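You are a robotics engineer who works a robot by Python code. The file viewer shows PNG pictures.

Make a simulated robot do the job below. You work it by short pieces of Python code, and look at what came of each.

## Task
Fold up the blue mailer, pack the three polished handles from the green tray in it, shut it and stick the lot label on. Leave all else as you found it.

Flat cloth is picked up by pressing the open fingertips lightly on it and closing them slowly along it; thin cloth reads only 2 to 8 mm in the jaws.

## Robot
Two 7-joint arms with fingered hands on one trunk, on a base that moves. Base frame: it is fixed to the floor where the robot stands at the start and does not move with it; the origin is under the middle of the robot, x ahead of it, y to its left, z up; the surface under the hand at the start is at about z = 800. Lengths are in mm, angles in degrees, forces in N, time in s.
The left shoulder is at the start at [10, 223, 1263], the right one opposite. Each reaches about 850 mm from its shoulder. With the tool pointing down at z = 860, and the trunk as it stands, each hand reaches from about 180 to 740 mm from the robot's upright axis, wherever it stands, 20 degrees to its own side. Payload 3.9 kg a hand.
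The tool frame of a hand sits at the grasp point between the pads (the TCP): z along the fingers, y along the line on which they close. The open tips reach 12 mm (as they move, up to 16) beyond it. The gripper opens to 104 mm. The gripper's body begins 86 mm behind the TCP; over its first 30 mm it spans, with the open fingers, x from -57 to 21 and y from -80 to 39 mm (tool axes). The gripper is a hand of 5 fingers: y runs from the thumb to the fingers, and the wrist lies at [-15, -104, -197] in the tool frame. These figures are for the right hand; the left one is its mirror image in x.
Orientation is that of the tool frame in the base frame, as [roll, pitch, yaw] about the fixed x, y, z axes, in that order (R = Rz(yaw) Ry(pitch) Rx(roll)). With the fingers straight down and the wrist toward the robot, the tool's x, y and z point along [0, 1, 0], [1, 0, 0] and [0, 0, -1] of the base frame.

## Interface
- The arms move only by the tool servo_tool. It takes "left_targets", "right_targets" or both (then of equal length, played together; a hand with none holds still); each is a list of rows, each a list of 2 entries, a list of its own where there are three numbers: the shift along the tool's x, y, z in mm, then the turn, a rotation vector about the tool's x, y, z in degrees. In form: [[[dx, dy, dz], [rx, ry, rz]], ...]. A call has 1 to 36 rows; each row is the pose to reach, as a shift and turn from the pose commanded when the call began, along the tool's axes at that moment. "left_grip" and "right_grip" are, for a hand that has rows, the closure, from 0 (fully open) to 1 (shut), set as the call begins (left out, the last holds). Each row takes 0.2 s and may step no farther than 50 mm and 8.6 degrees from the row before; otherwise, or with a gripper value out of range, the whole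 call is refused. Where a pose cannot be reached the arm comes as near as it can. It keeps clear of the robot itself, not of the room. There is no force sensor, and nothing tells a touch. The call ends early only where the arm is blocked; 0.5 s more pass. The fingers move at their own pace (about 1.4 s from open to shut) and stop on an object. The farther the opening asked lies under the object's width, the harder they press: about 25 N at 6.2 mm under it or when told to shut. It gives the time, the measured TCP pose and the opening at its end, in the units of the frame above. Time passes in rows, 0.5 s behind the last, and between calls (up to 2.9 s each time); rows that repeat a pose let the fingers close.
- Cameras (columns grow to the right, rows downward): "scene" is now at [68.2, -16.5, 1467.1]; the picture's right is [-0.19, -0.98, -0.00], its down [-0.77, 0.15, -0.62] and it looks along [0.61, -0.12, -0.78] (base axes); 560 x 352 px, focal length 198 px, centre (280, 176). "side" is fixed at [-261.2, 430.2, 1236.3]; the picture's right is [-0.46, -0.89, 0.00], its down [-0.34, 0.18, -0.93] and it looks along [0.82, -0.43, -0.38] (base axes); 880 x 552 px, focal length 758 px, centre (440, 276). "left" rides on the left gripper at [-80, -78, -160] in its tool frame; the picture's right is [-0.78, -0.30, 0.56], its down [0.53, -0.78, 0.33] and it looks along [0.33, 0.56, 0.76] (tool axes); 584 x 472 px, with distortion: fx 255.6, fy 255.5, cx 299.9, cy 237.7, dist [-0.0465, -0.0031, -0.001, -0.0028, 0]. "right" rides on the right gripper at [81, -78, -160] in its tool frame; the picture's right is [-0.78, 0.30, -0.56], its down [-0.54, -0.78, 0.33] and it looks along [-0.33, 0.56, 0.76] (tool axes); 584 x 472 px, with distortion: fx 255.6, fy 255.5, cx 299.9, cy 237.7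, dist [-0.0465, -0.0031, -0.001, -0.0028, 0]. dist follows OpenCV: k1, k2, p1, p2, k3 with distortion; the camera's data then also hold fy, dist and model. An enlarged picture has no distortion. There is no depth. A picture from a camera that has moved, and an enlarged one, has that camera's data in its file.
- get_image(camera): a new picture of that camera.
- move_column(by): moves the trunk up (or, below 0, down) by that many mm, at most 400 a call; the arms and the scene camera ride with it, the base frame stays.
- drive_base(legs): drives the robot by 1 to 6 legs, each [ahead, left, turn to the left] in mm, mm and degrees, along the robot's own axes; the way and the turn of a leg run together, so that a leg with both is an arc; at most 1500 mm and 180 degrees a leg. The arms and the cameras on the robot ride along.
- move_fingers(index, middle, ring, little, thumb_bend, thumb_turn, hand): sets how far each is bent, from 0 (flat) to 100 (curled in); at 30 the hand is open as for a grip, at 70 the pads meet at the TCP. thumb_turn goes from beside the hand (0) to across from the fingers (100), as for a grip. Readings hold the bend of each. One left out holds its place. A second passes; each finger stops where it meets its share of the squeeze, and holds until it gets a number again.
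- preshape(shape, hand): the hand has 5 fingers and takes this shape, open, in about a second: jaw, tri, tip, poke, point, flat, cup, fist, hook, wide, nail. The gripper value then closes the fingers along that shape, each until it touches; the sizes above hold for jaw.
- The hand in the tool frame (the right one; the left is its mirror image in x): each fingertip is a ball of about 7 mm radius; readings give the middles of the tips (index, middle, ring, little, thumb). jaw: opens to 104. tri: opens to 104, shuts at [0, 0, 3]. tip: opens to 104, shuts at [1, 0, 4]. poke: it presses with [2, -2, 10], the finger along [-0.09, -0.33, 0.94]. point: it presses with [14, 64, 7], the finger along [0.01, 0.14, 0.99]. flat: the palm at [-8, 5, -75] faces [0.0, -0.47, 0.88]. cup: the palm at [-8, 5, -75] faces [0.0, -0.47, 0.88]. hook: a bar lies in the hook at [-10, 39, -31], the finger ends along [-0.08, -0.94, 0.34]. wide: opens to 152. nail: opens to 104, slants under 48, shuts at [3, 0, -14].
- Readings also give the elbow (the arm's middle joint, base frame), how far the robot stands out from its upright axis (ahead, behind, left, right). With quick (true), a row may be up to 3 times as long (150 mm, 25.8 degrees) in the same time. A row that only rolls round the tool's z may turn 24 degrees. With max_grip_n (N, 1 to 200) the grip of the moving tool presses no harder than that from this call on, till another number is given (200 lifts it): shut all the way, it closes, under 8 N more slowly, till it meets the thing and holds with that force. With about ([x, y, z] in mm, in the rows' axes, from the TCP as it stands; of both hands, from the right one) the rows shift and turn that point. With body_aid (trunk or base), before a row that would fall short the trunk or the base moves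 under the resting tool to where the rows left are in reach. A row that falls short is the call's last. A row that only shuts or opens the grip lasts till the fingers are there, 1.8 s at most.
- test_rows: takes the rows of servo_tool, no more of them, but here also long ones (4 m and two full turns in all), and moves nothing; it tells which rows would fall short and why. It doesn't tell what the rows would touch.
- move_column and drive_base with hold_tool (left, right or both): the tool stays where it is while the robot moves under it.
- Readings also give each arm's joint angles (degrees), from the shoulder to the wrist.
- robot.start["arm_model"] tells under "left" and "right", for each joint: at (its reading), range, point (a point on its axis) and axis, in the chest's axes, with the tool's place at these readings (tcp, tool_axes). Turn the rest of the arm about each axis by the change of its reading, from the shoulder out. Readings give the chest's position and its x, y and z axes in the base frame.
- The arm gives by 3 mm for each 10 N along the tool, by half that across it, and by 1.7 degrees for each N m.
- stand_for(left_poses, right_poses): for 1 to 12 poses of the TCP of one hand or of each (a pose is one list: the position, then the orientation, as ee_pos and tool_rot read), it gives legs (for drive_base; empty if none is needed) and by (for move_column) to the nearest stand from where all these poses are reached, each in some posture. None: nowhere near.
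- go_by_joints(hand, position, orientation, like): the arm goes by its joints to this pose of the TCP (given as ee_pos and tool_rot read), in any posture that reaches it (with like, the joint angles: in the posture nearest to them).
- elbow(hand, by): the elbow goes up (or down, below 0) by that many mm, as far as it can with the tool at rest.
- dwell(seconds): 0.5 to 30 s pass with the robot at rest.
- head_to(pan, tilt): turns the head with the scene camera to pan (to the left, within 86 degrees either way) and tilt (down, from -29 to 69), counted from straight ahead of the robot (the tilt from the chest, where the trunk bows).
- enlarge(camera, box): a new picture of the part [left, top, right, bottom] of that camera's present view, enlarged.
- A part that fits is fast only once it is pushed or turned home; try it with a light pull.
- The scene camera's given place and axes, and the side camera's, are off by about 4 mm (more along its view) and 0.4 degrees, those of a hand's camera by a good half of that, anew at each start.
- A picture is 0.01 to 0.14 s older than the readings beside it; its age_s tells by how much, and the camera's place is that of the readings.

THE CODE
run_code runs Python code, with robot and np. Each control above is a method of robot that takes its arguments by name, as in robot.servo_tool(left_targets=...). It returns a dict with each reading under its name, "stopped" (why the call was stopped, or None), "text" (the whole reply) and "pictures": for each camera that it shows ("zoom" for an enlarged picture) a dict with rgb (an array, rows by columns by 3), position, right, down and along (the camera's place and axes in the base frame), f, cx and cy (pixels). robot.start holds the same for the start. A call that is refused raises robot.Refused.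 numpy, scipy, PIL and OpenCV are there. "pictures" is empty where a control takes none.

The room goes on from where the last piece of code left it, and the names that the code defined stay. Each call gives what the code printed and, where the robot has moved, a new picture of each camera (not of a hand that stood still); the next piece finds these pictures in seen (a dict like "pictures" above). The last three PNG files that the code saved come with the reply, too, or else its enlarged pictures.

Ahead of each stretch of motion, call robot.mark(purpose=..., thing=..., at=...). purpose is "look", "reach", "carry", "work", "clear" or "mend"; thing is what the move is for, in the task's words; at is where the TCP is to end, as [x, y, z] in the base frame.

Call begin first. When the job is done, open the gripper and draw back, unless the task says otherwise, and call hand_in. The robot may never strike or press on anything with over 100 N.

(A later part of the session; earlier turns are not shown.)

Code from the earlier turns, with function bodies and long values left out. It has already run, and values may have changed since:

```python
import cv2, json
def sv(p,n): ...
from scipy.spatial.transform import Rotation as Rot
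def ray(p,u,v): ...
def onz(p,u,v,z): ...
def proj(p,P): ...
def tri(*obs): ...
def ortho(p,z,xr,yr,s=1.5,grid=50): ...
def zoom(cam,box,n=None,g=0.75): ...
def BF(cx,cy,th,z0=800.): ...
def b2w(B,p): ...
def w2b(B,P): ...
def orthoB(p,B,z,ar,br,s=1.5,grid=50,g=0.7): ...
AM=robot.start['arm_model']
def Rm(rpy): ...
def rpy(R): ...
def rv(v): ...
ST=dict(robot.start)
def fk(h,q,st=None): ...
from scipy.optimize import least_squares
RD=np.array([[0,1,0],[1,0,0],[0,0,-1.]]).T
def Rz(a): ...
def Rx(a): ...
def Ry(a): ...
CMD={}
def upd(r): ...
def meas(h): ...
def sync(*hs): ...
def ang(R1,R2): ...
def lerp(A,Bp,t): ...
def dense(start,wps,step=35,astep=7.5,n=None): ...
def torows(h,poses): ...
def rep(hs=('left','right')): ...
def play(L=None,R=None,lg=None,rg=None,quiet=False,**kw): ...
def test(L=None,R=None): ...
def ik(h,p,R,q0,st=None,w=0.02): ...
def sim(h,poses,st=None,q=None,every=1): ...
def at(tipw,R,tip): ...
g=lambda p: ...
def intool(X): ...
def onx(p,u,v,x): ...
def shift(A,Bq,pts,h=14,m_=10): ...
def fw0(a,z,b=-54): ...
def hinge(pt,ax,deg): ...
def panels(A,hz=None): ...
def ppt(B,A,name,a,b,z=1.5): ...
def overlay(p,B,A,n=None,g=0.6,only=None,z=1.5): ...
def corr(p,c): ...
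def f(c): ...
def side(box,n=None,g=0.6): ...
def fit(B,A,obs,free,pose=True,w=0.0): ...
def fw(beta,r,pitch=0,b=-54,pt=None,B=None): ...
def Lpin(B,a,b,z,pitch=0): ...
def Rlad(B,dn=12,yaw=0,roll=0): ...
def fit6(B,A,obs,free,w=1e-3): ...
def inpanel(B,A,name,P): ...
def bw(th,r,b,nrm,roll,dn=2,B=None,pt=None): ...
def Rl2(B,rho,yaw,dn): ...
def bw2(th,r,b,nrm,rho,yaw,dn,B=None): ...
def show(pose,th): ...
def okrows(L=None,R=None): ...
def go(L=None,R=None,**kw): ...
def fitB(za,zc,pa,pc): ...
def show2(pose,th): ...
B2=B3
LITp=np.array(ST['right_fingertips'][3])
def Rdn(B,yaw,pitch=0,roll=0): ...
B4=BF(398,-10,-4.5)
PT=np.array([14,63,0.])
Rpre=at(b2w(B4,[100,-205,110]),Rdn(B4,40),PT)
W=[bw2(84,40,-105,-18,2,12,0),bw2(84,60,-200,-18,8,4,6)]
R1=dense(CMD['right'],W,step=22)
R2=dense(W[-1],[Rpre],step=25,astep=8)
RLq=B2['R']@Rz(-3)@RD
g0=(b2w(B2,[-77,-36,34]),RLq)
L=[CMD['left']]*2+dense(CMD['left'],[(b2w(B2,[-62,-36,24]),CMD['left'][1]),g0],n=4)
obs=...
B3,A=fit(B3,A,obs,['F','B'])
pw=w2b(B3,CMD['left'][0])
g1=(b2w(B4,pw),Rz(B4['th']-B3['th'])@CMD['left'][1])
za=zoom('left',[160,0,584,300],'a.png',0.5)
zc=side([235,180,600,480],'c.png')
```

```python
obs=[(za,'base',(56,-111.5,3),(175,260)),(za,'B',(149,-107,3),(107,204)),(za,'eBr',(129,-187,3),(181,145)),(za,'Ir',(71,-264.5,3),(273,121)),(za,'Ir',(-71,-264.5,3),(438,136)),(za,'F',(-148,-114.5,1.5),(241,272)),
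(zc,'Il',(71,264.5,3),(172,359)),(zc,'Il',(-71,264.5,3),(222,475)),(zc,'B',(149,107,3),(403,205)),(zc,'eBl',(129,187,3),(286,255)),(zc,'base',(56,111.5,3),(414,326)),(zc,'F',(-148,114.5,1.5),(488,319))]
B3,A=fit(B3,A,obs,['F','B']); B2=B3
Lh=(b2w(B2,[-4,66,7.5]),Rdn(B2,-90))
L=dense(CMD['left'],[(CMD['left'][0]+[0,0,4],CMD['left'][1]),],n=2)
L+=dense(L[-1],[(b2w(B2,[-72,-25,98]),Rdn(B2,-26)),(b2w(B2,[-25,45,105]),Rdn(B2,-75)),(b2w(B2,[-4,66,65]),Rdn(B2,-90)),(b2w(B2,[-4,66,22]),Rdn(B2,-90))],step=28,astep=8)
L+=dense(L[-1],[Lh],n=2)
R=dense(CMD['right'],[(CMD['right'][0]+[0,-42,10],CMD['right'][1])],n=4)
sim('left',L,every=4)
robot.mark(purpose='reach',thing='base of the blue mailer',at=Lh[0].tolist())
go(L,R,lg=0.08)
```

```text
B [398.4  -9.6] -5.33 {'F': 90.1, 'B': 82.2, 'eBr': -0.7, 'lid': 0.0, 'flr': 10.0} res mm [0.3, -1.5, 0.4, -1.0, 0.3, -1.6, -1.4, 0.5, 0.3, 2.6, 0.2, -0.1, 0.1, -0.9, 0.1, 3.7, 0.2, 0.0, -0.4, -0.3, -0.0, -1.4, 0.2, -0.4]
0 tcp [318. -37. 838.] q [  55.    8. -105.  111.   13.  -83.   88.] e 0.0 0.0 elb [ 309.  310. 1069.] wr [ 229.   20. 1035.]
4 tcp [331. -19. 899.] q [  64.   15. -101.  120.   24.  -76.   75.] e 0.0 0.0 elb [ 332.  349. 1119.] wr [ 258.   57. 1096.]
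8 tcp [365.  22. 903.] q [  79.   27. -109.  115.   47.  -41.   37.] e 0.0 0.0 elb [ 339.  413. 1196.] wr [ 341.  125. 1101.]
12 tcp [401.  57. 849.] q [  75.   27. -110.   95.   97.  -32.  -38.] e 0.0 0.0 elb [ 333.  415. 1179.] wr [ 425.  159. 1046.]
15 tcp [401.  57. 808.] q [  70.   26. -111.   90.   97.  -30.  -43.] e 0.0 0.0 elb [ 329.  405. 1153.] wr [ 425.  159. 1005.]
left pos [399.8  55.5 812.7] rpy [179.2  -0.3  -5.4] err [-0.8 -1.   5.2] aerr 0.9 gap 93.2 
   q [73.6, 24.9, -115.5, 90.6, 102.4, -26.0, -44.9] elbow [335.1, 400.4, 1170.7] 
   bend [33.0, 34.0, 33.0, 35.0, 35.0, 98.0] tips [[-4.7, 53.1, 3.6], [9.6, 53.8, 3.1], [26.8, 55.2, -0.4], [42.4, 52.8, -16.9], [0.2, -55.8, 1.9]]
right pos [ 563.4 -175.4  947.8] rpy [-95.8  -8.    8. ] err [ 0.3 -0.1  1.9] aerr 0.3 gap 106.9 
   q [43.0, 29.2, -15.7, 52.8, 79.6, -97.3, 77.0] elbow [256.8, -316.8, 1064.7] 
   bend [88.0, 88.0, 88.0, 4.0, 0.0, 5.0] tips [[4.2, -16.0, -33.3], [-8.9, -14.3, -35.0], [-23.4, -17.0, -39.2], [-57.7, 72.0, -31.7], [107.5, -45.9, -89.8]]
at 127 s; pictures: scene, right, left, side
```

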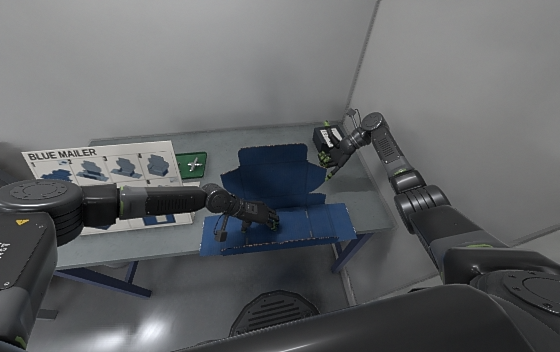

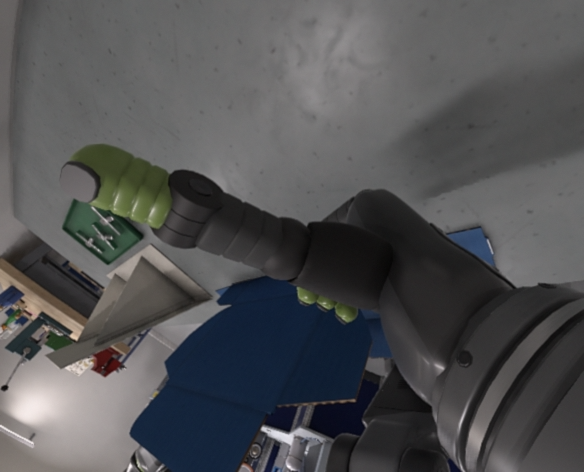

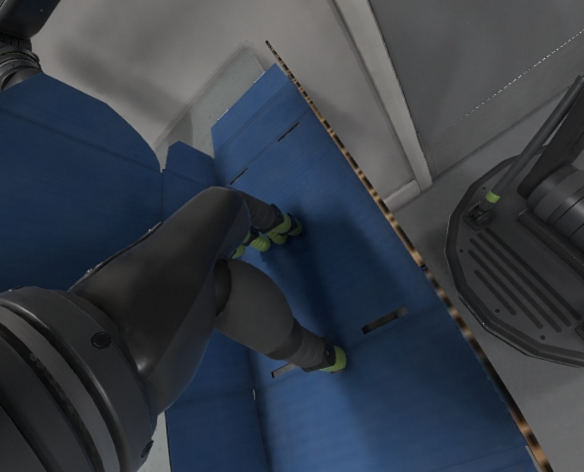

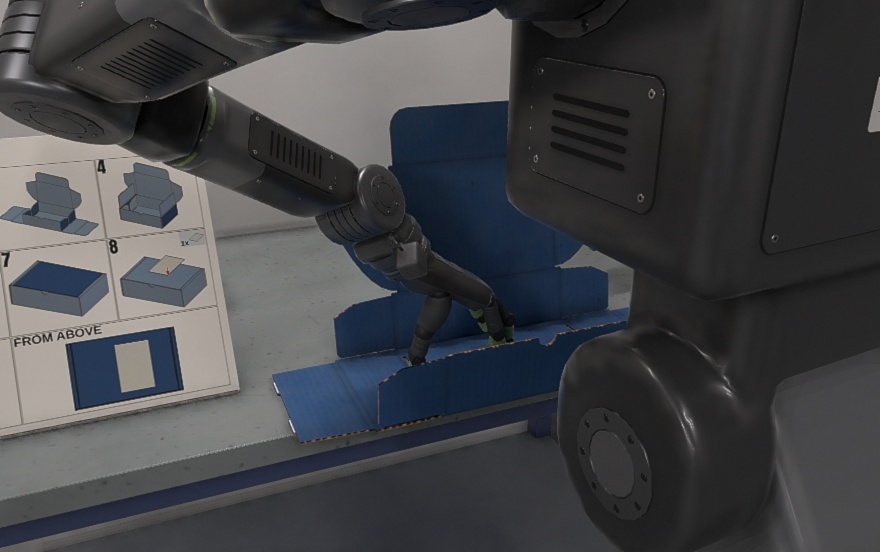

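```python
def ik2(h,p,R,q0,ey,st=None):
    lo,hi=np.array(AM[h]['range']).T; q0=np.clip(np.array(q0,float),lo+0.1,hi-0.1)
    def f(q):
        P,Q,pts,_=fk(h,q,st)
        return np.r_[P-p,3*np.degrees(Rot.from_matrix(Q@R.T).as_rotvec()),0.05*(pts[3][1]-ey),0.002*(q-q0)]
    s=least_squares(f,q0,bounds=(lo,hi)); P,Q,pts,_=fk(h,s.x,st)
    return s.x,np.linalg.norm(P-p),ang(Q,R),pts
Rpre=at(b2w(B2,[108,-200,75]),Rdn(B2,35),PT)
q1,e,ea,pts=ik2('right',*Rpre,ST['right_joint angles'],-265); print(q1.round(0),e,ea,pts[3].round(0),pts[5].round(0))
q0=np.array(ST['right_joint angles'])
for t in np.linspace(0,1,7):
    P,Q,pts,_=fk('right',q0+(q1-q0)*t)
    print(round(t,2),'tip',w2b(B2,P+Q@PT).round(0),'fist',w2b(B2,P+Q@[0,0,-20]).round(0),'cam',w2b(B2,P+Q@np.array([81,-78,-160])).round(0),'elb',pts[3].round(0),'wr',pts[5].round(0))
robot.mark(purpose='reach',thing='right back ear of the blue mailer',at=Rpre[0].tolist())
r=upd(robot.preshape(shape='point',hand='right')); rep(['right'])
```

```text
[  4.  17.  17. 109.  40. -87. -36.] 9.319767049831282e-05 5.652597553379737e-05 [  83. -265.  956.] [ 356. -327. 1072.]
0.0 tip [ 202. -150.   88.] fist [ 183. -168.  150.] cam [ 279. -280.  252.] elb [ 256. -319. 1068.] wr [ 556. -362. 1069.]
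0.17 tip [ 194. -133.   81.] fist [ 161. -156.  135.] cam [ 242. -243.  270.] elb [ 235. -310. 1041.] wr [ 536. -343. 1061.]
0.33 tip [ 183. -124.   79.] fist [ 140. -153.  122.] cam [ 191. -218.  281.] elb [ 210. -302. 1018.] wr [ 510. -330. 1057.]
0.5 tip [ 169. -127.   78.] fist [ 121. -161.  110.] cam [ 132. -205.  283.] elb [ 183. -293.  997.] wr [ 478. -324. 1057.]
0.67 tip [ 152. -140.   76.] fist [ 103. -180.  100.] cam [  69. -202.  275.] elb [ 152. -284.  979.] wr [ 442. -322. 1059.]
0.83 tip [ 132. -164.   75.] fist [  85. -209.   94.] cam [   9. -209.  257.] elb [ 119. -274.  965.] wr [ 401. -324. 1064.]
1.0 tip [ 108. -200.   75.] fist [  64. -248.   95.] cam [ -46. -226.  235.] elb [  83. -265.  956.] wr [ 356. -327. 1072.]
right pos [ 563.1 -175.   948.1] rpy [-95.9  -8.    8. ] err [0.  0.3 2.2] aerr 0.2 gap 0.0 
   q [43.0, 29.2, -15.7, 52.7, 79.6, -97.3, 77.0] elbow [255.2, -318.8, 1069.0] 
   bend [28.0, 97.0, 98.0, 97.0, 98.0, 59.0] tips [[13.4, 63.7, -1.3], [-10.0, -7.7, -52.0], [-24.9, -10.3, -60.2], [-36.9, -10.0, -61.6], [18.7, 32.7, -27.4]]
at 129 s; pictures: scene, right, left, side
```

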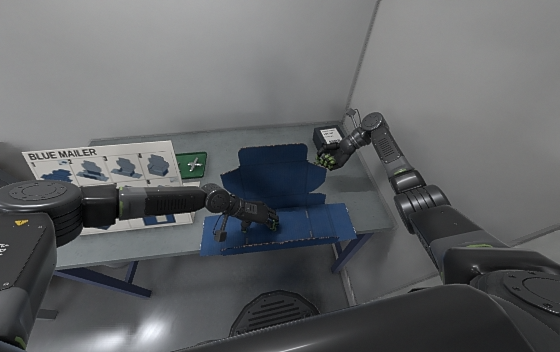

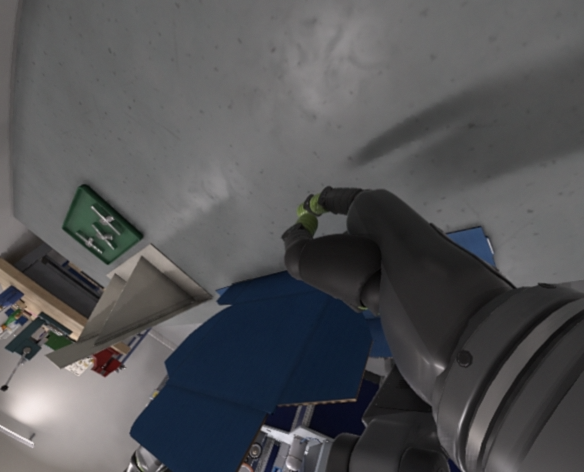

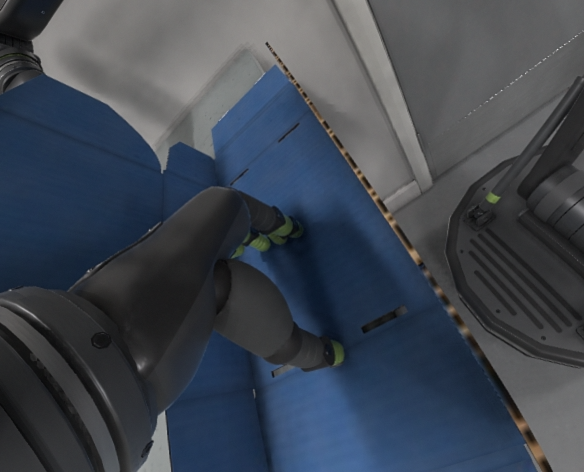

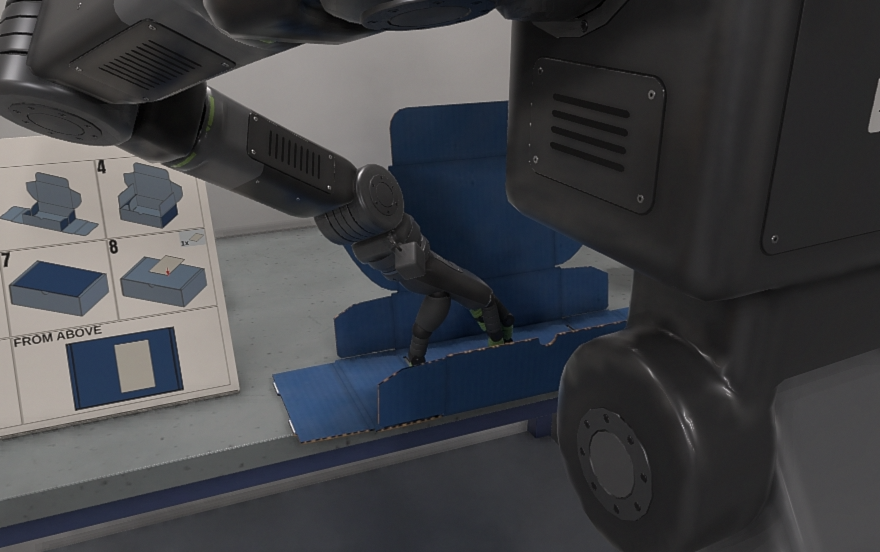

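```python
PT=np.array([13.4,63.7,-1.3])
Rpre=at(b2w(B2,[125,-228,85]),Rdn(B2,30),PT)
q1,e,ea,pts=ik2('right',*Rpre,q1,-270); print(q1.round(0),e,ea,pts[3].round(0),pts[5].round(0))
q0=np.array(ST['right_joint angles'])
for t in np.linspace(0,1,7):
    P,Q,pts,_=fk('right',q0+(q1-q0)*t)
    print(round(t,2),'tip',w2b(B2,P+Q@PT).round(0),'thumb',w2b(B2,P+Q@[27,-10,-40]).round(0),'cam',w2b(B2,P+Q@np.array([81,-78,-160])).round(0),'elb',pts[3].round(0),'wr',pts[5].round(0))
robot.mark(purpose='reach',thing='right back ear of the blue mailer',at=Rpre[0].tolist())
r=upd(robot.go_by_joints(hand='right',position=Rpre[0].tolist(),orientation=rpy(Rpre[1]).tolist(),like=q1.tolist())); print(r['stopped']); CMD['right']=Rpre; rep(['right'])
za=zoom('left',[130,20,330,220],'a.png',0.5); zc=side([235,180,640,480],'c.png'); zb=zoom('scene',[185,125,405,270],'b.png',0.7)
```

```text
[  6.  18.  20. 107.  39. -87. -34.] 2.5358691186814564e-06 1.6745617771295335e-06 [  93. -270.  959.] [ 361. -344. 1081.]
0.0 tip [ 201. -151.   87.] thumb [ 211. -181.  165.] cam [ 278. -280.  252.] elb [ 256. -319. 1068.] wr [ 556. -362. 1069.]
0.17 tip [ 197. -138.   83.] thumb [ 188. -165.  162.] cam [ 244. -248.  272.] elb [ 236. -311. 1043.] wr [ 536. -346. 1064.]
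0.33 tip [ 190. -134.   83.] thumb [ 162. -160.  158.] cam [ 195. -226.  286.] elb [ 213. -303. 1020.] wr [ 511. -337. 1062.]
0.5 tip [ 180. -141.   83.] thumb [ 135. -167.  150.] cam [ 139. -216.  290.] elb [ 186. -295. 1000.] wr [ 480. -334. 1063.]
0.67 tip [ 166. -159.   84.] thumb [ 109. -185.  140.] cam [  80. -215.  282.] elb [ 158. -287.  983.] wr [ 445. -335. 1067.]
0.83 tip [ 148. -188.   84.] thumb [  82. -214.  130.] cam [  22. -223.  265.] elb [ 126. -278.  969.] wr [ 405. -339. 1073.]
1.0 tip [ 125. -228.   85.] thumb [  54. -253.  124.] cam [ -32. -240.  244.] elb [  93. -270.  959.] wr [ 361. -344. 1081.]
None
right pos [ 450.9 -288.1  884.7] rpy [-179.7    0.   114.9] err [ 1.5 -1.2  1. ] aerr 0.4 gap 0.0 
   q [5.5, 18.8, 18.9, 107.3, 39.5, -87.3, -32.9] elbow [92.9, -276.3, 956.8] 
   bend [28.0, 100.0, 100.0, 100.0, 98.0, 87.0] tips [[14.5, 63.0, 0.1], [-10.0, -6.8, -57.9], [-24.4, -9.9, -62.1], [-37.2, -9.3, -65.2], [17.5, 30.9, -27.1]]
at 132 s; pictures: scene, right, side, a.png, c.png, b.png
```

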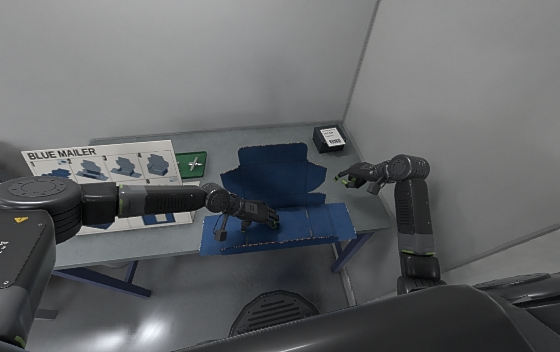

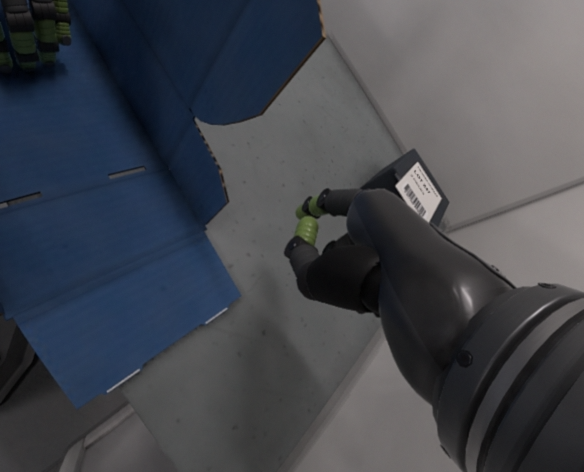

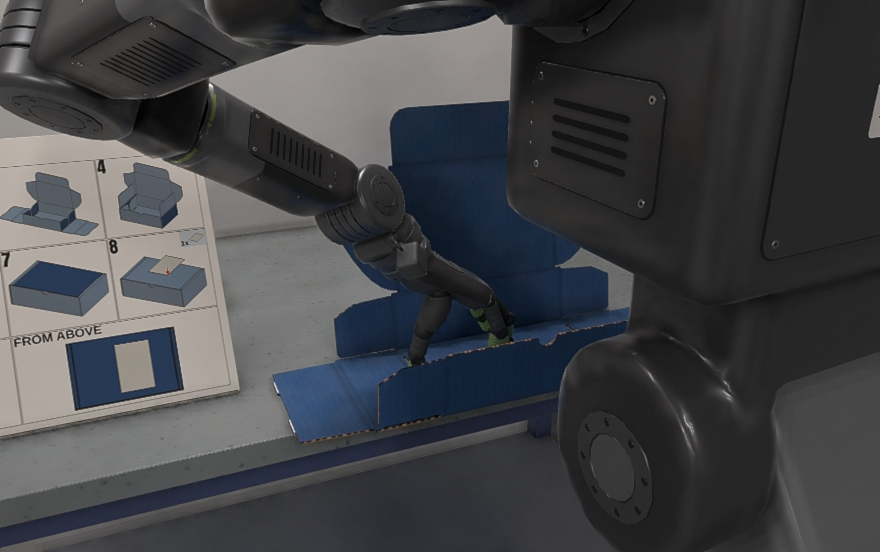

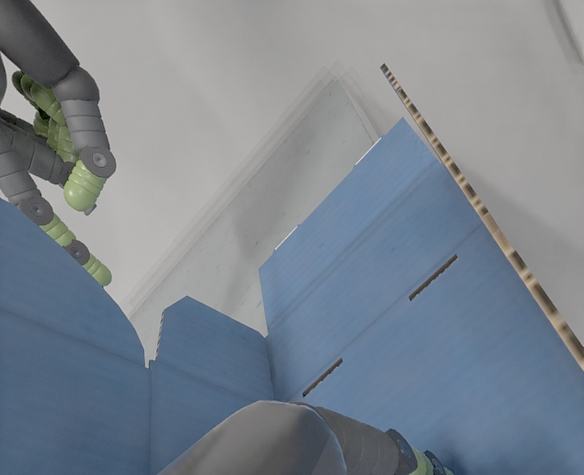

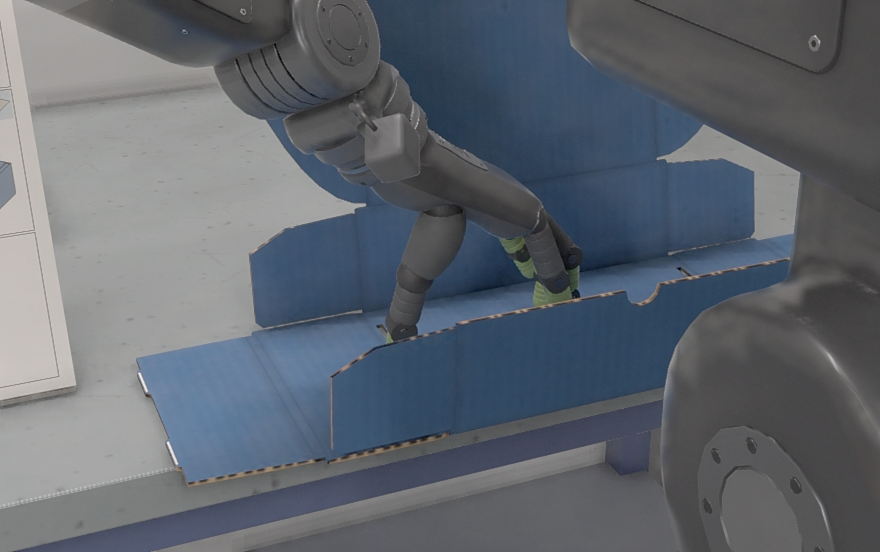

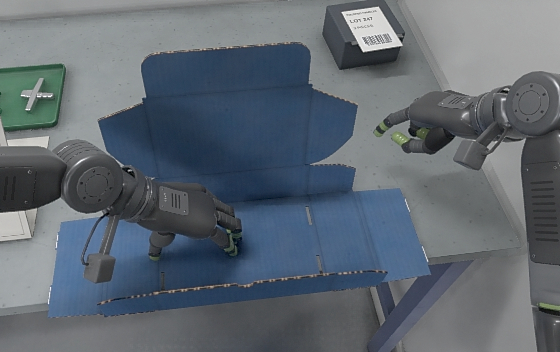

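```python
zr_=zoom('right',[0,60,300,420])
sc=seen['right']
obs=[(sc,'base',(56,-111.5,3),(145,171)),(sc,'base',(24,-111.5,3),(109,178)),(sc,'Ir',(71,-264.5,3),(240,296)),(sc,'Ir',(-71,-264.5,3),(77,408)),(sc,'eBr',(129,-187,3),(228,201)),(sc,'B',(149,-107,3),(194,118)),
(za,'base',(56,-111.5,3),(305,394)),(za,'base',(24,-111.5,3),(341,360)),(za,'base',(-24,-111.5,3),(411,299)),(za,'base',(-56,-111.5,3),(456,257)),(za,'Ir',(71,-264.5,3),(259,268)),(za,'Ir',(-71,-264.5,3),(402,118)),(za,'eBr',(129,-187,3),(187,296)),(za,'B',(149,-107,3),(146,366)),
(zc,'Il',(71,264.5,3),(137,359)),(zc,'Il',(-71,264.5,3),(188,482)),(zc,'B',(149,107,3),(366,204)),(zc,'eBl',(129,187,3),(250,256)),(zc,'eBr',(129,-187,3),(754,171)),(zc,'F',(-148,114.5,1.5),(457,323))]
B3,A=fit(B3,A,obs,['F','B','eBr']); B2=B3
def body():
    S={}
    for i,x in enumerate((-44,-17,9)):
        S['pa%d'%i]=(x,12,-92,14); S['pb%d'%i]=(x,-12,-108,15); S['pc%d'%i]=(x*0.8-3,-36,-126,19)
    S['w1']=(-15,-65,-150,38); S['w2']=(-15,-104,-197,55); S['cam']=(84,-84,-170,26); S['brk']=(50,-95,-185,12)
    for n,x,y in(('iM',11,30),('mM',-9,30),('rM',-27,28),('lM',-44,22)): S[n]=(x,y,-88,11)
    return S
def curled(S,names):
    for n,x in(('i',6),('m',-9),('r',-26),('l',-41)):
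        if n in names: S[n+'P']=(x,26,-41,9.5); S[n+'D']=(x,2,-38,8.5); S[n+'T']=(x,-9,-54,7.5); S[n+'p']=(x,28,-65,9.5)
    return S
HP=curled(body(),'mrl'); HP.update(iT=(14,63,0,7.5),iD=(13,60,-19,8.5),iP=(12,54,-43,9.5),ip=(11,43,-65,9.5),tT=(17.5,31,-27,8.5),tI=(20,9,-27,10),tM=(18,-20,-48,12),t1=(10,-32,-75,17),t2=(3,-42,-100,18))
HN=curled(body(),'imrl'); HN.update(tT=(2,-22.5,-14.5,8.3),tI=(0,-44,-17.5,10),tp=(0,-46,-35,10),tM=(0,-48,-52,12),t1=(0,-45,-78,17),t2=(0,-44,-102,18))
def HJ(gap):
    S=body(); y=gap/2+7.5
    for n,x,z,ym in(('i',6,4,30),('m',-11,4,30),('r',-28,0,28),('l',-43,-15,22)):
        u=(59-y)/52.
        S[n+'T']=(x,y,z,7.5); S[n+'D']=(x,y+2+6*u,z-19,8.5); S[n+'P']=(x,y+(-4+22*u),z-44+2*u,9.5); S[n+'p']=(x,(y-4+22*u+ym)/2,-65,9.5)
    u=(59-y)/52.
    S.update(tT=(0,-y,2.5,8.3),tI=(0,-y+3-8*u,-19,10),tM=(0,-y+10-26*u,-52,12),t1=(0,-46+18*u,-78,17),t2=(0,-44+6*u,-102,18)); return S
def spheres(h,pose,H):
    p,R_=pose; n=list(H); V=np.array([H[k] for k in n],float); C=V[:,:3]*([1,1,1] if h=='right' else [-1,1,1])
    return n,p+C@R_.T,V[:,3]
def clear(h,pose,H,B,A_,lim=4,other=None):
    n,C,r=spheres(h,pose,H); Cb=w2b(B,C); out=[]
    for k,(T,poly) in panels(A_).items():
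        Q=(np.c_[Cb,np.ones(len(Cb))]@np.linalg.inv(T).T)[:,:3]; P=np.array(poly,np.float32)
        for i,q in enumerate(Q):
            dz=max(0,abs(q[2]-1.5)-1.5)
            if dz-r[i]>lim: continue
            d=max(0,-cv2.pointPolygonTest(P,(float(q[0]),float(q[1])),True))
            dd=np.hypot(d,dz)-r[i]
            if dd<lim: out.append((round(dd),n[i],k))
    for i in range(len(n)):
        if C[i,2]-r[i]<800+lim and C[i,0]>353+0.077*C[i,1]-r[i]: out.append((round(C[i,2]-r[i]-800),n[i],'table'))
    if other:
        n2,C2,r2=spheres(*other); D=np.linalg.norm(C[:,None]-C2[None],axis=2)-r[:,None]-r2[None]; j=np.unravel_index(D.argmin(),D.shape)
        if D.min()<20: out.append((round(D.min()),n[j[0]],'other '+n2[j[1]]))
    return sorted(out)[:6]
PT=np.array([14,63,0.])
def earpose(name,e,rho,r,yaw,roll=0,pitch=0,off=7.5,pt=None,A_=None,B=None):
    B=B or B2; A_=dict(A_ or A); A_[name]=e; sa=1 if name[1]=='B' else -1; sb=1 if name[2]=='l' else -1
    return at(ppt(B,A_,name,sa*(76.5+r),sb*(114.5+rho),-off),Rdn(B,yaw,pitch,roll),PT if pt is None else pt),A_
oth=('left',CMD['left'],HJ(93))
A.update(lid=0,flr=11)
for e,rho,r,yaw,roll in [(-8,54,42,62,0),(20,54,42,62,0),(50,54,42,62,0),(80,54,38,62,-4),(105,54,30,58,-8),(125,54,22,54,-10),(140,54,16,50,-10)]:
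    ps,A_=earpose('eBr',e,rho,r,yaw,roll); A_['eBr']=max(e,0)
    print(e,w2b(B2,ps[0]+ps[1]@PT).round(0),clear('right',ps,HP,B2,A_,other=oth),(ps[0]+ps[1]@[-15,-104,-197]).round(0))
```

```text
B [397.1  -9.4] -5.15 {'F': 86.4, 'B': 79.8, 'eBr': 1.9, 'lid': 0.0, 'flr': 10.0} res mm [0.9, -2.3, -0.2, -0.1, 2.9, 2.4, -1.2, 6.0, 0.8, 2.9, -1.7, -9.2, -2.9, -0.5, -0.5, -1.6, -3.0, -0.4, -1.4, -0.9, -1.0, 0.8, 0.6, -0.6, -1.9, -1.7, -1.7, 0.7, -0.9, 0.1, -0.8, 1.0, -0.5, 0.6, -1.3, -0.8, -0.9, 0.2, -0.4, 0.3]
-8 [ 101. -167.   40.] [(3, 'iD', 'eBr')] [ 416. -340. 1037.]
20 [  75. -169.   45.] [(-4, 'iD', 'eBr'), (0, 'iT', 'eBr')] [ 389. -340. 1042.]
50 [  49. -157.   50.] [(-1, 'iD', 'eBr'), (0, 'iT', 'eBr')] [ 365. -325. 1047.]
80 [  33. -133.   49.] [(0, 'iT', 'eBr'), (1, 'iD', 'eBr')] [ 339. -293. 1047.]
105 [  28. -110.   41.] [(0, 'iT', 'eBr'), (2, 'iD', 'eBr')] [ 315. -255. 1041.]
125 [ 31. -91.  33.] [(0, 'iT', 'eBr'), (4, 'iD', 'eBr')] [ 306. -225. 1032.]
140 [ 38. -79.  25.] [(0, 'iT', 'eBr')] [ 305. -206. 1024.]
at 132 s; pictures: 256_zoom.png
```

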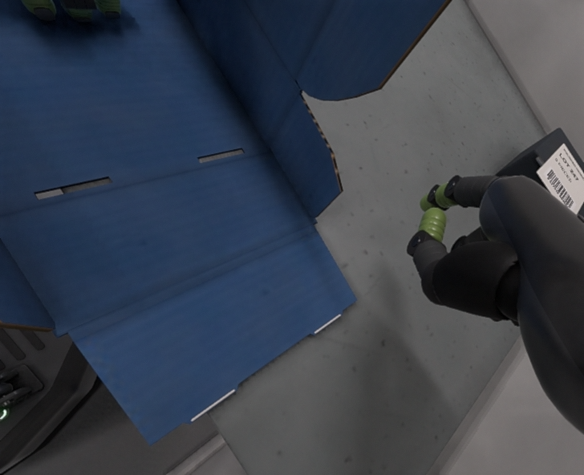

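```python
A['B']=82; A['eBr']=0
W=[earpose('eBr',*s)[0] for s in [(-14,56,44,60,0),(20,54,42,62,0),(50,54,42,62,0),(80,54,38,62,-4),(105,54,30,58,-8),(125,54,22,54,-10),(141,54,16,50,-10)]]
pre=at(b2w(B2,[114,-185,55]),Rdn(B2,55),PT)
R=dense(CMD['right'],[pre,W[0]],step=22)+dense(W[0],W[1:],step=14)
sim('right',R,every=5)
robot.mark(purpose='work',thing='right back ear of the blue mailer',at=R[-1][0].tolist())
go(R=R)
za=zoom('left',[130,20,330,220],'a.png',0.5)
W=[earpose('eBr',*s,off=o)[0] for s,o in [((122,54,20,54,-10),8),((100,54,26,58,-8),9),((80,54,36,62,-4),12),((70,58,50,62,0),16)]]
robot.mark(purpose='clear',thing='right back ear of the blue mailer',at=W[-1][0].tolist())
go(R=dense(CMD['right'],W,step=16))
za=zoom('left',[130,20,330,220],'b.png',0.5); zb=zoom('scene',[215,140,375,260],'c.png',0.7)
```

```text
0 tcp [ 453. -280.  876.] q [  6.  20.  18. 104.  43. -87. -39.] e 0.0 0.0 elb [  98. -280.  962.] wr [ 372. -347. 1074.]
5 tcp [ 448. -244.  844.] q [  9.  22.  11.  95.  53. -89. -59.] e 0.0 0.0 elb [ 112. -289.  968.] wr [ 402. -339. 1041.]
10 tcp [ 395. -209.  848.] q [ -2.  19.  11. 111.  50. -88. -56.] e 0.0 0.0 elb [  53. -274.  955.] wr [ 341. -298. 1046.]
15 tcp [ 393. -145.  826.] q [ -9.   7.   4. 119.  27. -77. -47.] e 0.0 0.0 elb [  14. -203.  939.] wr [ 305. -205. 1023.]
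right pos [ 391.4 -144.8  826.5] rpy [179.9   9.9 134.8] err [-1.2  0.5  0.2] aerr 0.1 gap 96.0 
   q [-9.2, 12.8, -0.7, 119.0, 28.9, -73.9, -40.6] elbow [12.0, -235.1, 945.4] 
   bend [29.0, 100.0, 100.0, 100.0, 98.0, 87.0] tips [[13.3, 61.6, 0.2], [-10.0, -6.8, -57.9], [-24.4, -9.9, -62.1], [-37.2, -9.3, -65.2], [17.5, 30.9, -27.1]]
right pos [ 395.6 -224.3  857.7] rpy [1.799e+02 1.000e-01 1.470e+02] err [-0.7 -0.5 -0.7] aerr 0.2 gap 96.0 
   q [-0.9, 27.2, 8.3, 108.6, 58.5, -86.7, -51.3] elbow [59.8, -317.5, 974.7] 
   bend [29.0, 100.0, 100.0, 100.0, 98.0, 87.0] tips [[13.9, 63.4, -0.6], [-10.0, -6.8, -57.9], [-24.4, -9.9, -62.1], [-37.2, -9.3, -65.2], [17.5, 30.9, -27.1]]
at 138 s; pictures: scene, right, left, side, a.png, b.png, c.png
```

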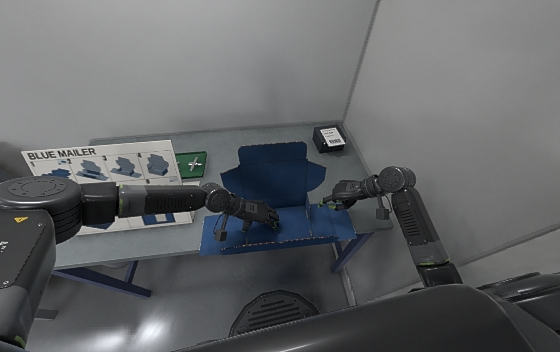

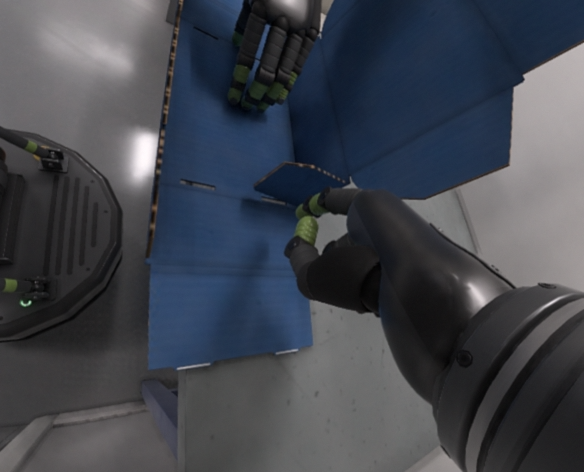

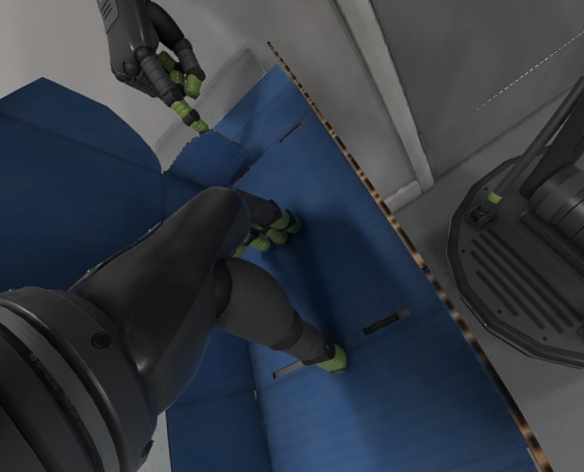

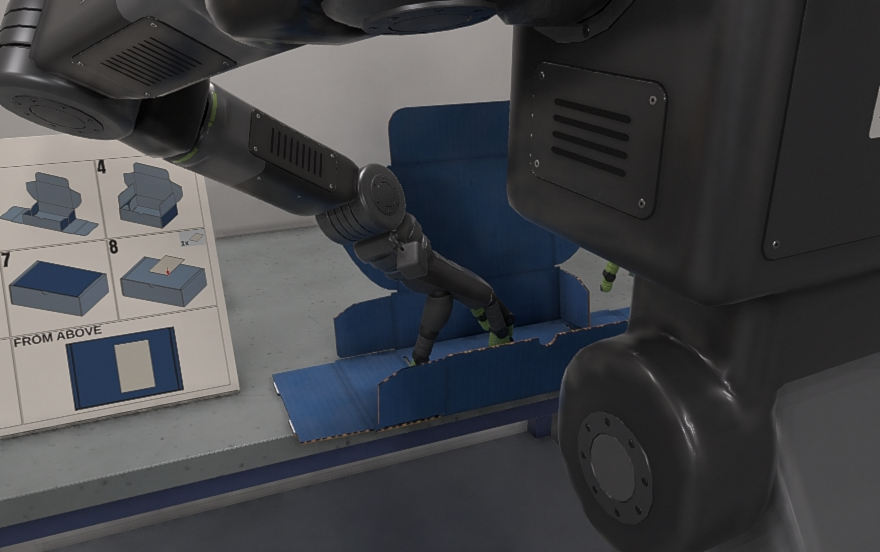

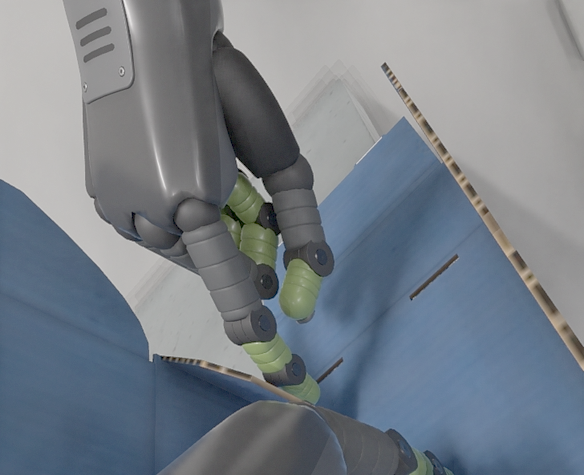

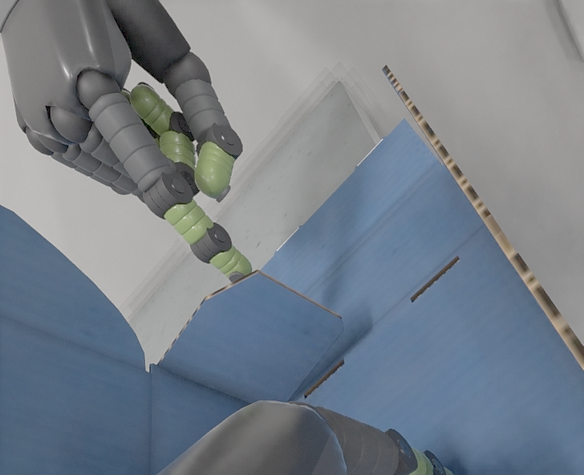

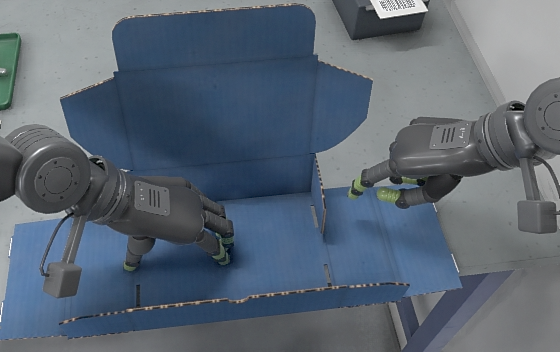

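```python
zc=side([235,180,640,480])
obs=[(za,'base',(56,-111.5,3),(305,396)),(za,'base',(24,-111.5,3),(342,362)),(za,'base',(-24,-111.5,3),(413,300)),(za,'base',(-56,-111.5,3),(458,259)),(za,'Ir',(-71,-264.5,3),(404,120)),(za,'eBr',(129,-187,3),(258,270)),(za,'eBr',(79.5,-187,3),(342,317)),(za,'B',(149,-107,3),(146,371)),(za,'eFr',(-129,-187,1.5),(386,68))]
B3,A=fit(B3,dict(A,eBr=88),obs,['B','eBr','F'],w=0.5)
A['F']=89
def Rdn(B,yaw,pitch=0,roll=0): return B['R']@Rz(yaw)@Ry(-pitch)@Rx(roll)@RD
specsF=[(-14,54,46,35,0),(20,54,46,42,0),(50,54,46,55,-4),(80,54,44,70,-10),(105,54,38,82,-16),(125,54,32,90,-20),(141,54,26,94,-22)]
W=[]
for s in specsF:
    ps,A_=earpose('eFr',*s); A_['eFr']=max(s[0],0); W.append(ps)
    print(s[0],w2b(B2,ps[0]+ps[1]@PT).round(0),clear('right',ps,HP,B2,A_,other=oth),(ps[0]+ps[1]@[-15,-104,-197]).round(0))
pre=[at(b2w(B2,[-30,-182,84]),Rdn(B2,45),PT),at(b2w(B2,[-96,-180,80]),Rdn(B2,35),PT)]
R=dense(CMD['right'],pre+W[:1],step=24)
for ps in R: print(clear('right',ps,HP,B2,dict(A,eFr=0),other=oth),end=' ')
R+=dense(W[0],W[1:],step=14)
sim('right',R,every=3)
```

```text
B [395.8 -11.6] -4.73 {'F': 85.7, 'B': 78.7, 'eBr': 90.7, 'lid': 0.0, 'flr': 11.0} res mm [-0.4, -0.6, 1.2, -1.7, -2.2, 0.1, -0.9, -1.0, 0.4, 1.3, -1.6, -0.9, 1.9, 0.6, 1.0, 0.3, 3.3, 3.6]
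-14 [-100. -165.   48.] [] [ 153. -273. 1045.]
20 [ -68. -169.   48.] [(0, 'iT', 'eFr'), (2, 'iD', 'eFr')] [ 198. -294. 1045.]
50 [ -42. -157.   49.] [(0, 'iT', 'eFr'), (2, 'iD', 'eFr')] [ 245. -299. 1047.]
80 [ -26. -133.   47.] [(0, 'iT', 'eFr'), (1, 'iD', 'eFr')] [ 283. -289. 1046.]
105 [ -23. -110.   41.] [(0, 'iD', 'eFr'), (0, 'iT', 'eFr')] [ 301. -273. 1039.]
125 [-27. -91.  35.] [(-2, 'iD', 'eFr'), (0, 'iT', 'eFr'), (1, 'iP', 'eFr')] [ 307. -261. 1030.]
141 [-35. -79.  29.] [(-6, 'iP', 'eFr'), (-3, 'iD', 'eFr'), (0, 'iT', 'eFr')] [ 305. -251. 1022.]
[] [] [] [] [] [] [] [] [] 0 tcp [ 375. -228.  865.] q [ -6.  26.  12. 114.  57. -86. -48.] e 0.0 0.0 elb [  35. -313.  972.] wr [ 324. -320. 1062.]
3 tcp [ 312. -239.  884.] q [-20.  22.  23. 129.  54. -86. -39.] e 0.0 0.0 elb [ -41. -292.  974.] wr [ 241. -318. 1081.]
6 tcp [ 246. -225.  880.] q [-35.  12.  28. 140.  49. -81. -37.] e 0.0 0.0 elb [-121. -241.  991.] wr [ 165. -292. 1078.]
9 tcp [ 248. -212.  848.] q [-35.  10.  23. 135.  46. -76. -42.] e 0.0 0.0 elb [-125. -226.  989.] wr [ 168. -281. 1045.]
12 tcp [ 289. -220.  849.] q [-26.  17.  20. 129.  50. -80. -46.] e 0.0 0.0 elb [ -76. -266.  976.] wr [ 218. -297. 1046.]
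15 tcp [ 329. -211.  850.] q [-18.  23.  14. 123.  54. -81. -56.] e 0.0 0.0 elb [ -29. -294.  972.] wr [ 264. -294. 1047.]
18 tcp [ 360. -185.  846.] q [-12.  26.   6. 119.  56. -79. -70.] e 0.0 0.0 elb [   4. -307.  971.] wr [ 298. -277. 1040.]
21 tcp [ 366. -148.  834.] q [-10.  26.  -1. 117.  58. -76. -84.] e 0.0 0.0 elb [  11. -305.  969.] wr [ 304. -251. 1023.]
at 138 s; pictures: 265_zoom.png
```

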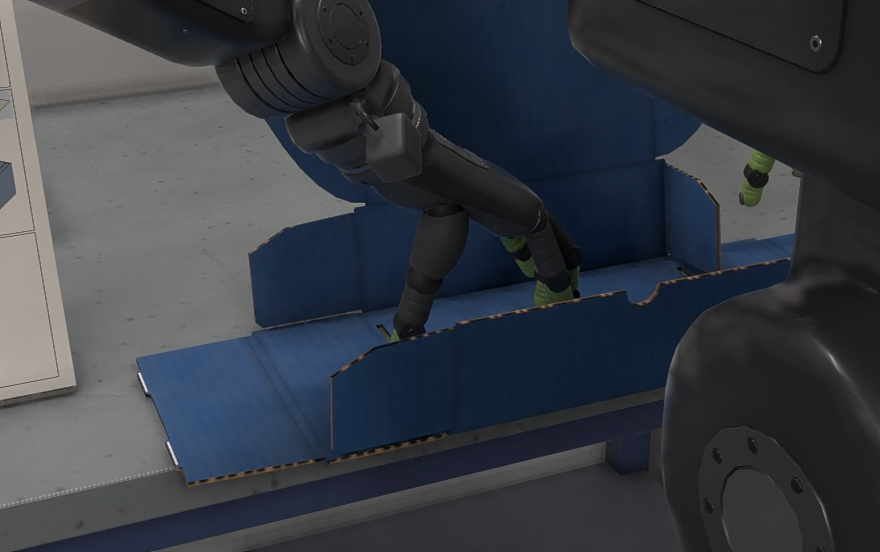

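```python
A.update(F=88,B=81,eBr=90)
specsF=[(-14,54,46,48,0),(20,54,46,52,0),(50,54,46,60,-2),(80,54,44,72,-6),(105,54,39,84,-9),(125,54,34,94,-11),(141,54,29,100,-12)]
W=[]
for s in specsF:
    ps,A_=earpose('eFr',*s); A_['eFr']=max(s[0],0); W.append(ps)
    print(s[0],clear('right',ps,HP,B2,A_,other=oth))
pre=[at(b2w(B2,[-30,-182,84]),Rdn(B2,54),PT),at(b2w(B2,[-96,-180,80]),Rdn(B2,48),PT)]
R=dense(CMD['right'],pre+W[:1],step=24)+dense(W[0],W[1:],step=14)
robot.mark(purpose='work',thing='right front ear of the blue mailer',at=R[-1][0].tolist())
go(R=R)
za=zoom('left',[130,20,330,220],'a.png',0.5)
W=[earpose('eFr',*s,off=o)[0] for s,o in [((122,54,32,94,-11),8),((100,54,38,84,-8),9),((80,54,46,72,-4),12),((66,58,56,62,0),16)]]
robot.mark(purpose='clear',thing='right front ear of the blue mailer',at=W[-1][0].tolist())
go(R=dense(CMD['right'],W,step=16))
za=zoom('left',[130,20,370,260],'b.png',0.5); zb=zoom('scene',[215,140,375,260],'c.png',0.7)
```

```text
-14 []
20 [(0, 'iT', 'eFr'), (1, 'iD', 'eFr')]
50 [(0, 'iT', 'eFr'), (2, 'iD', 'eFr')]
80 [(0, 'iT', 'eFr'), (2, 'iD', 'eFr')]
105 [(0, 'iT', 'eFr'), (1, 'iD', 'eFr')]
125 [(0, 'iT', 'eFr'), (1, 'iD', 'eFr')]
141 [(0, 'iD', 'eFr'), (0, 'iT', 'eFr'), (3, 'iP', 'eFr')]
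right pos [ 372.9 -144.9  836.8] rpy [ 179.9   11.9 -175.5] err [-0.3  1.2  1.3] aerr 0.4 gap 96.0 
   q [0.0, 28.0, -5.8, 109.5, 63.4, -86.4, -80.8] elbow [62.3, -314.1, 972.9] 
   bend [29.0, 100.0, 100.0, 100.0, 98.0, 87.0] tips [[13.9, 63.4, -0.6], [-10.0, -6.8, -57.9], [-24.4, -9.9, -62.1], [-37.2, -9.3, -65.2], [17.5, 30.9, -27.1]]
right pos [ 326.6 -221.5  860. ] rpy [180.   -0.2 146.6] err [-1.1 -0.6  0.2] aerr 0.3 gap 0.0 
   q [-14.4, 26.3, 14.9, 120.4, 60.1, -86.4, -51.0] elbow [-10.4, -314.7, 974.4] 
   bend [28.0, 100.0, 100.0, 100.0, 98.0, 87.0] tips [[13.1, 62.7, -0.2], [-10.0, -6.8, -57.9], [-24.4, -9.9, -62.1], [-37.2, -9.3, -65.2], [17.5, 30.9, -27.1]]
at 144 s; pictures: scene, right, left, side, a.png, b.png, c.png
```

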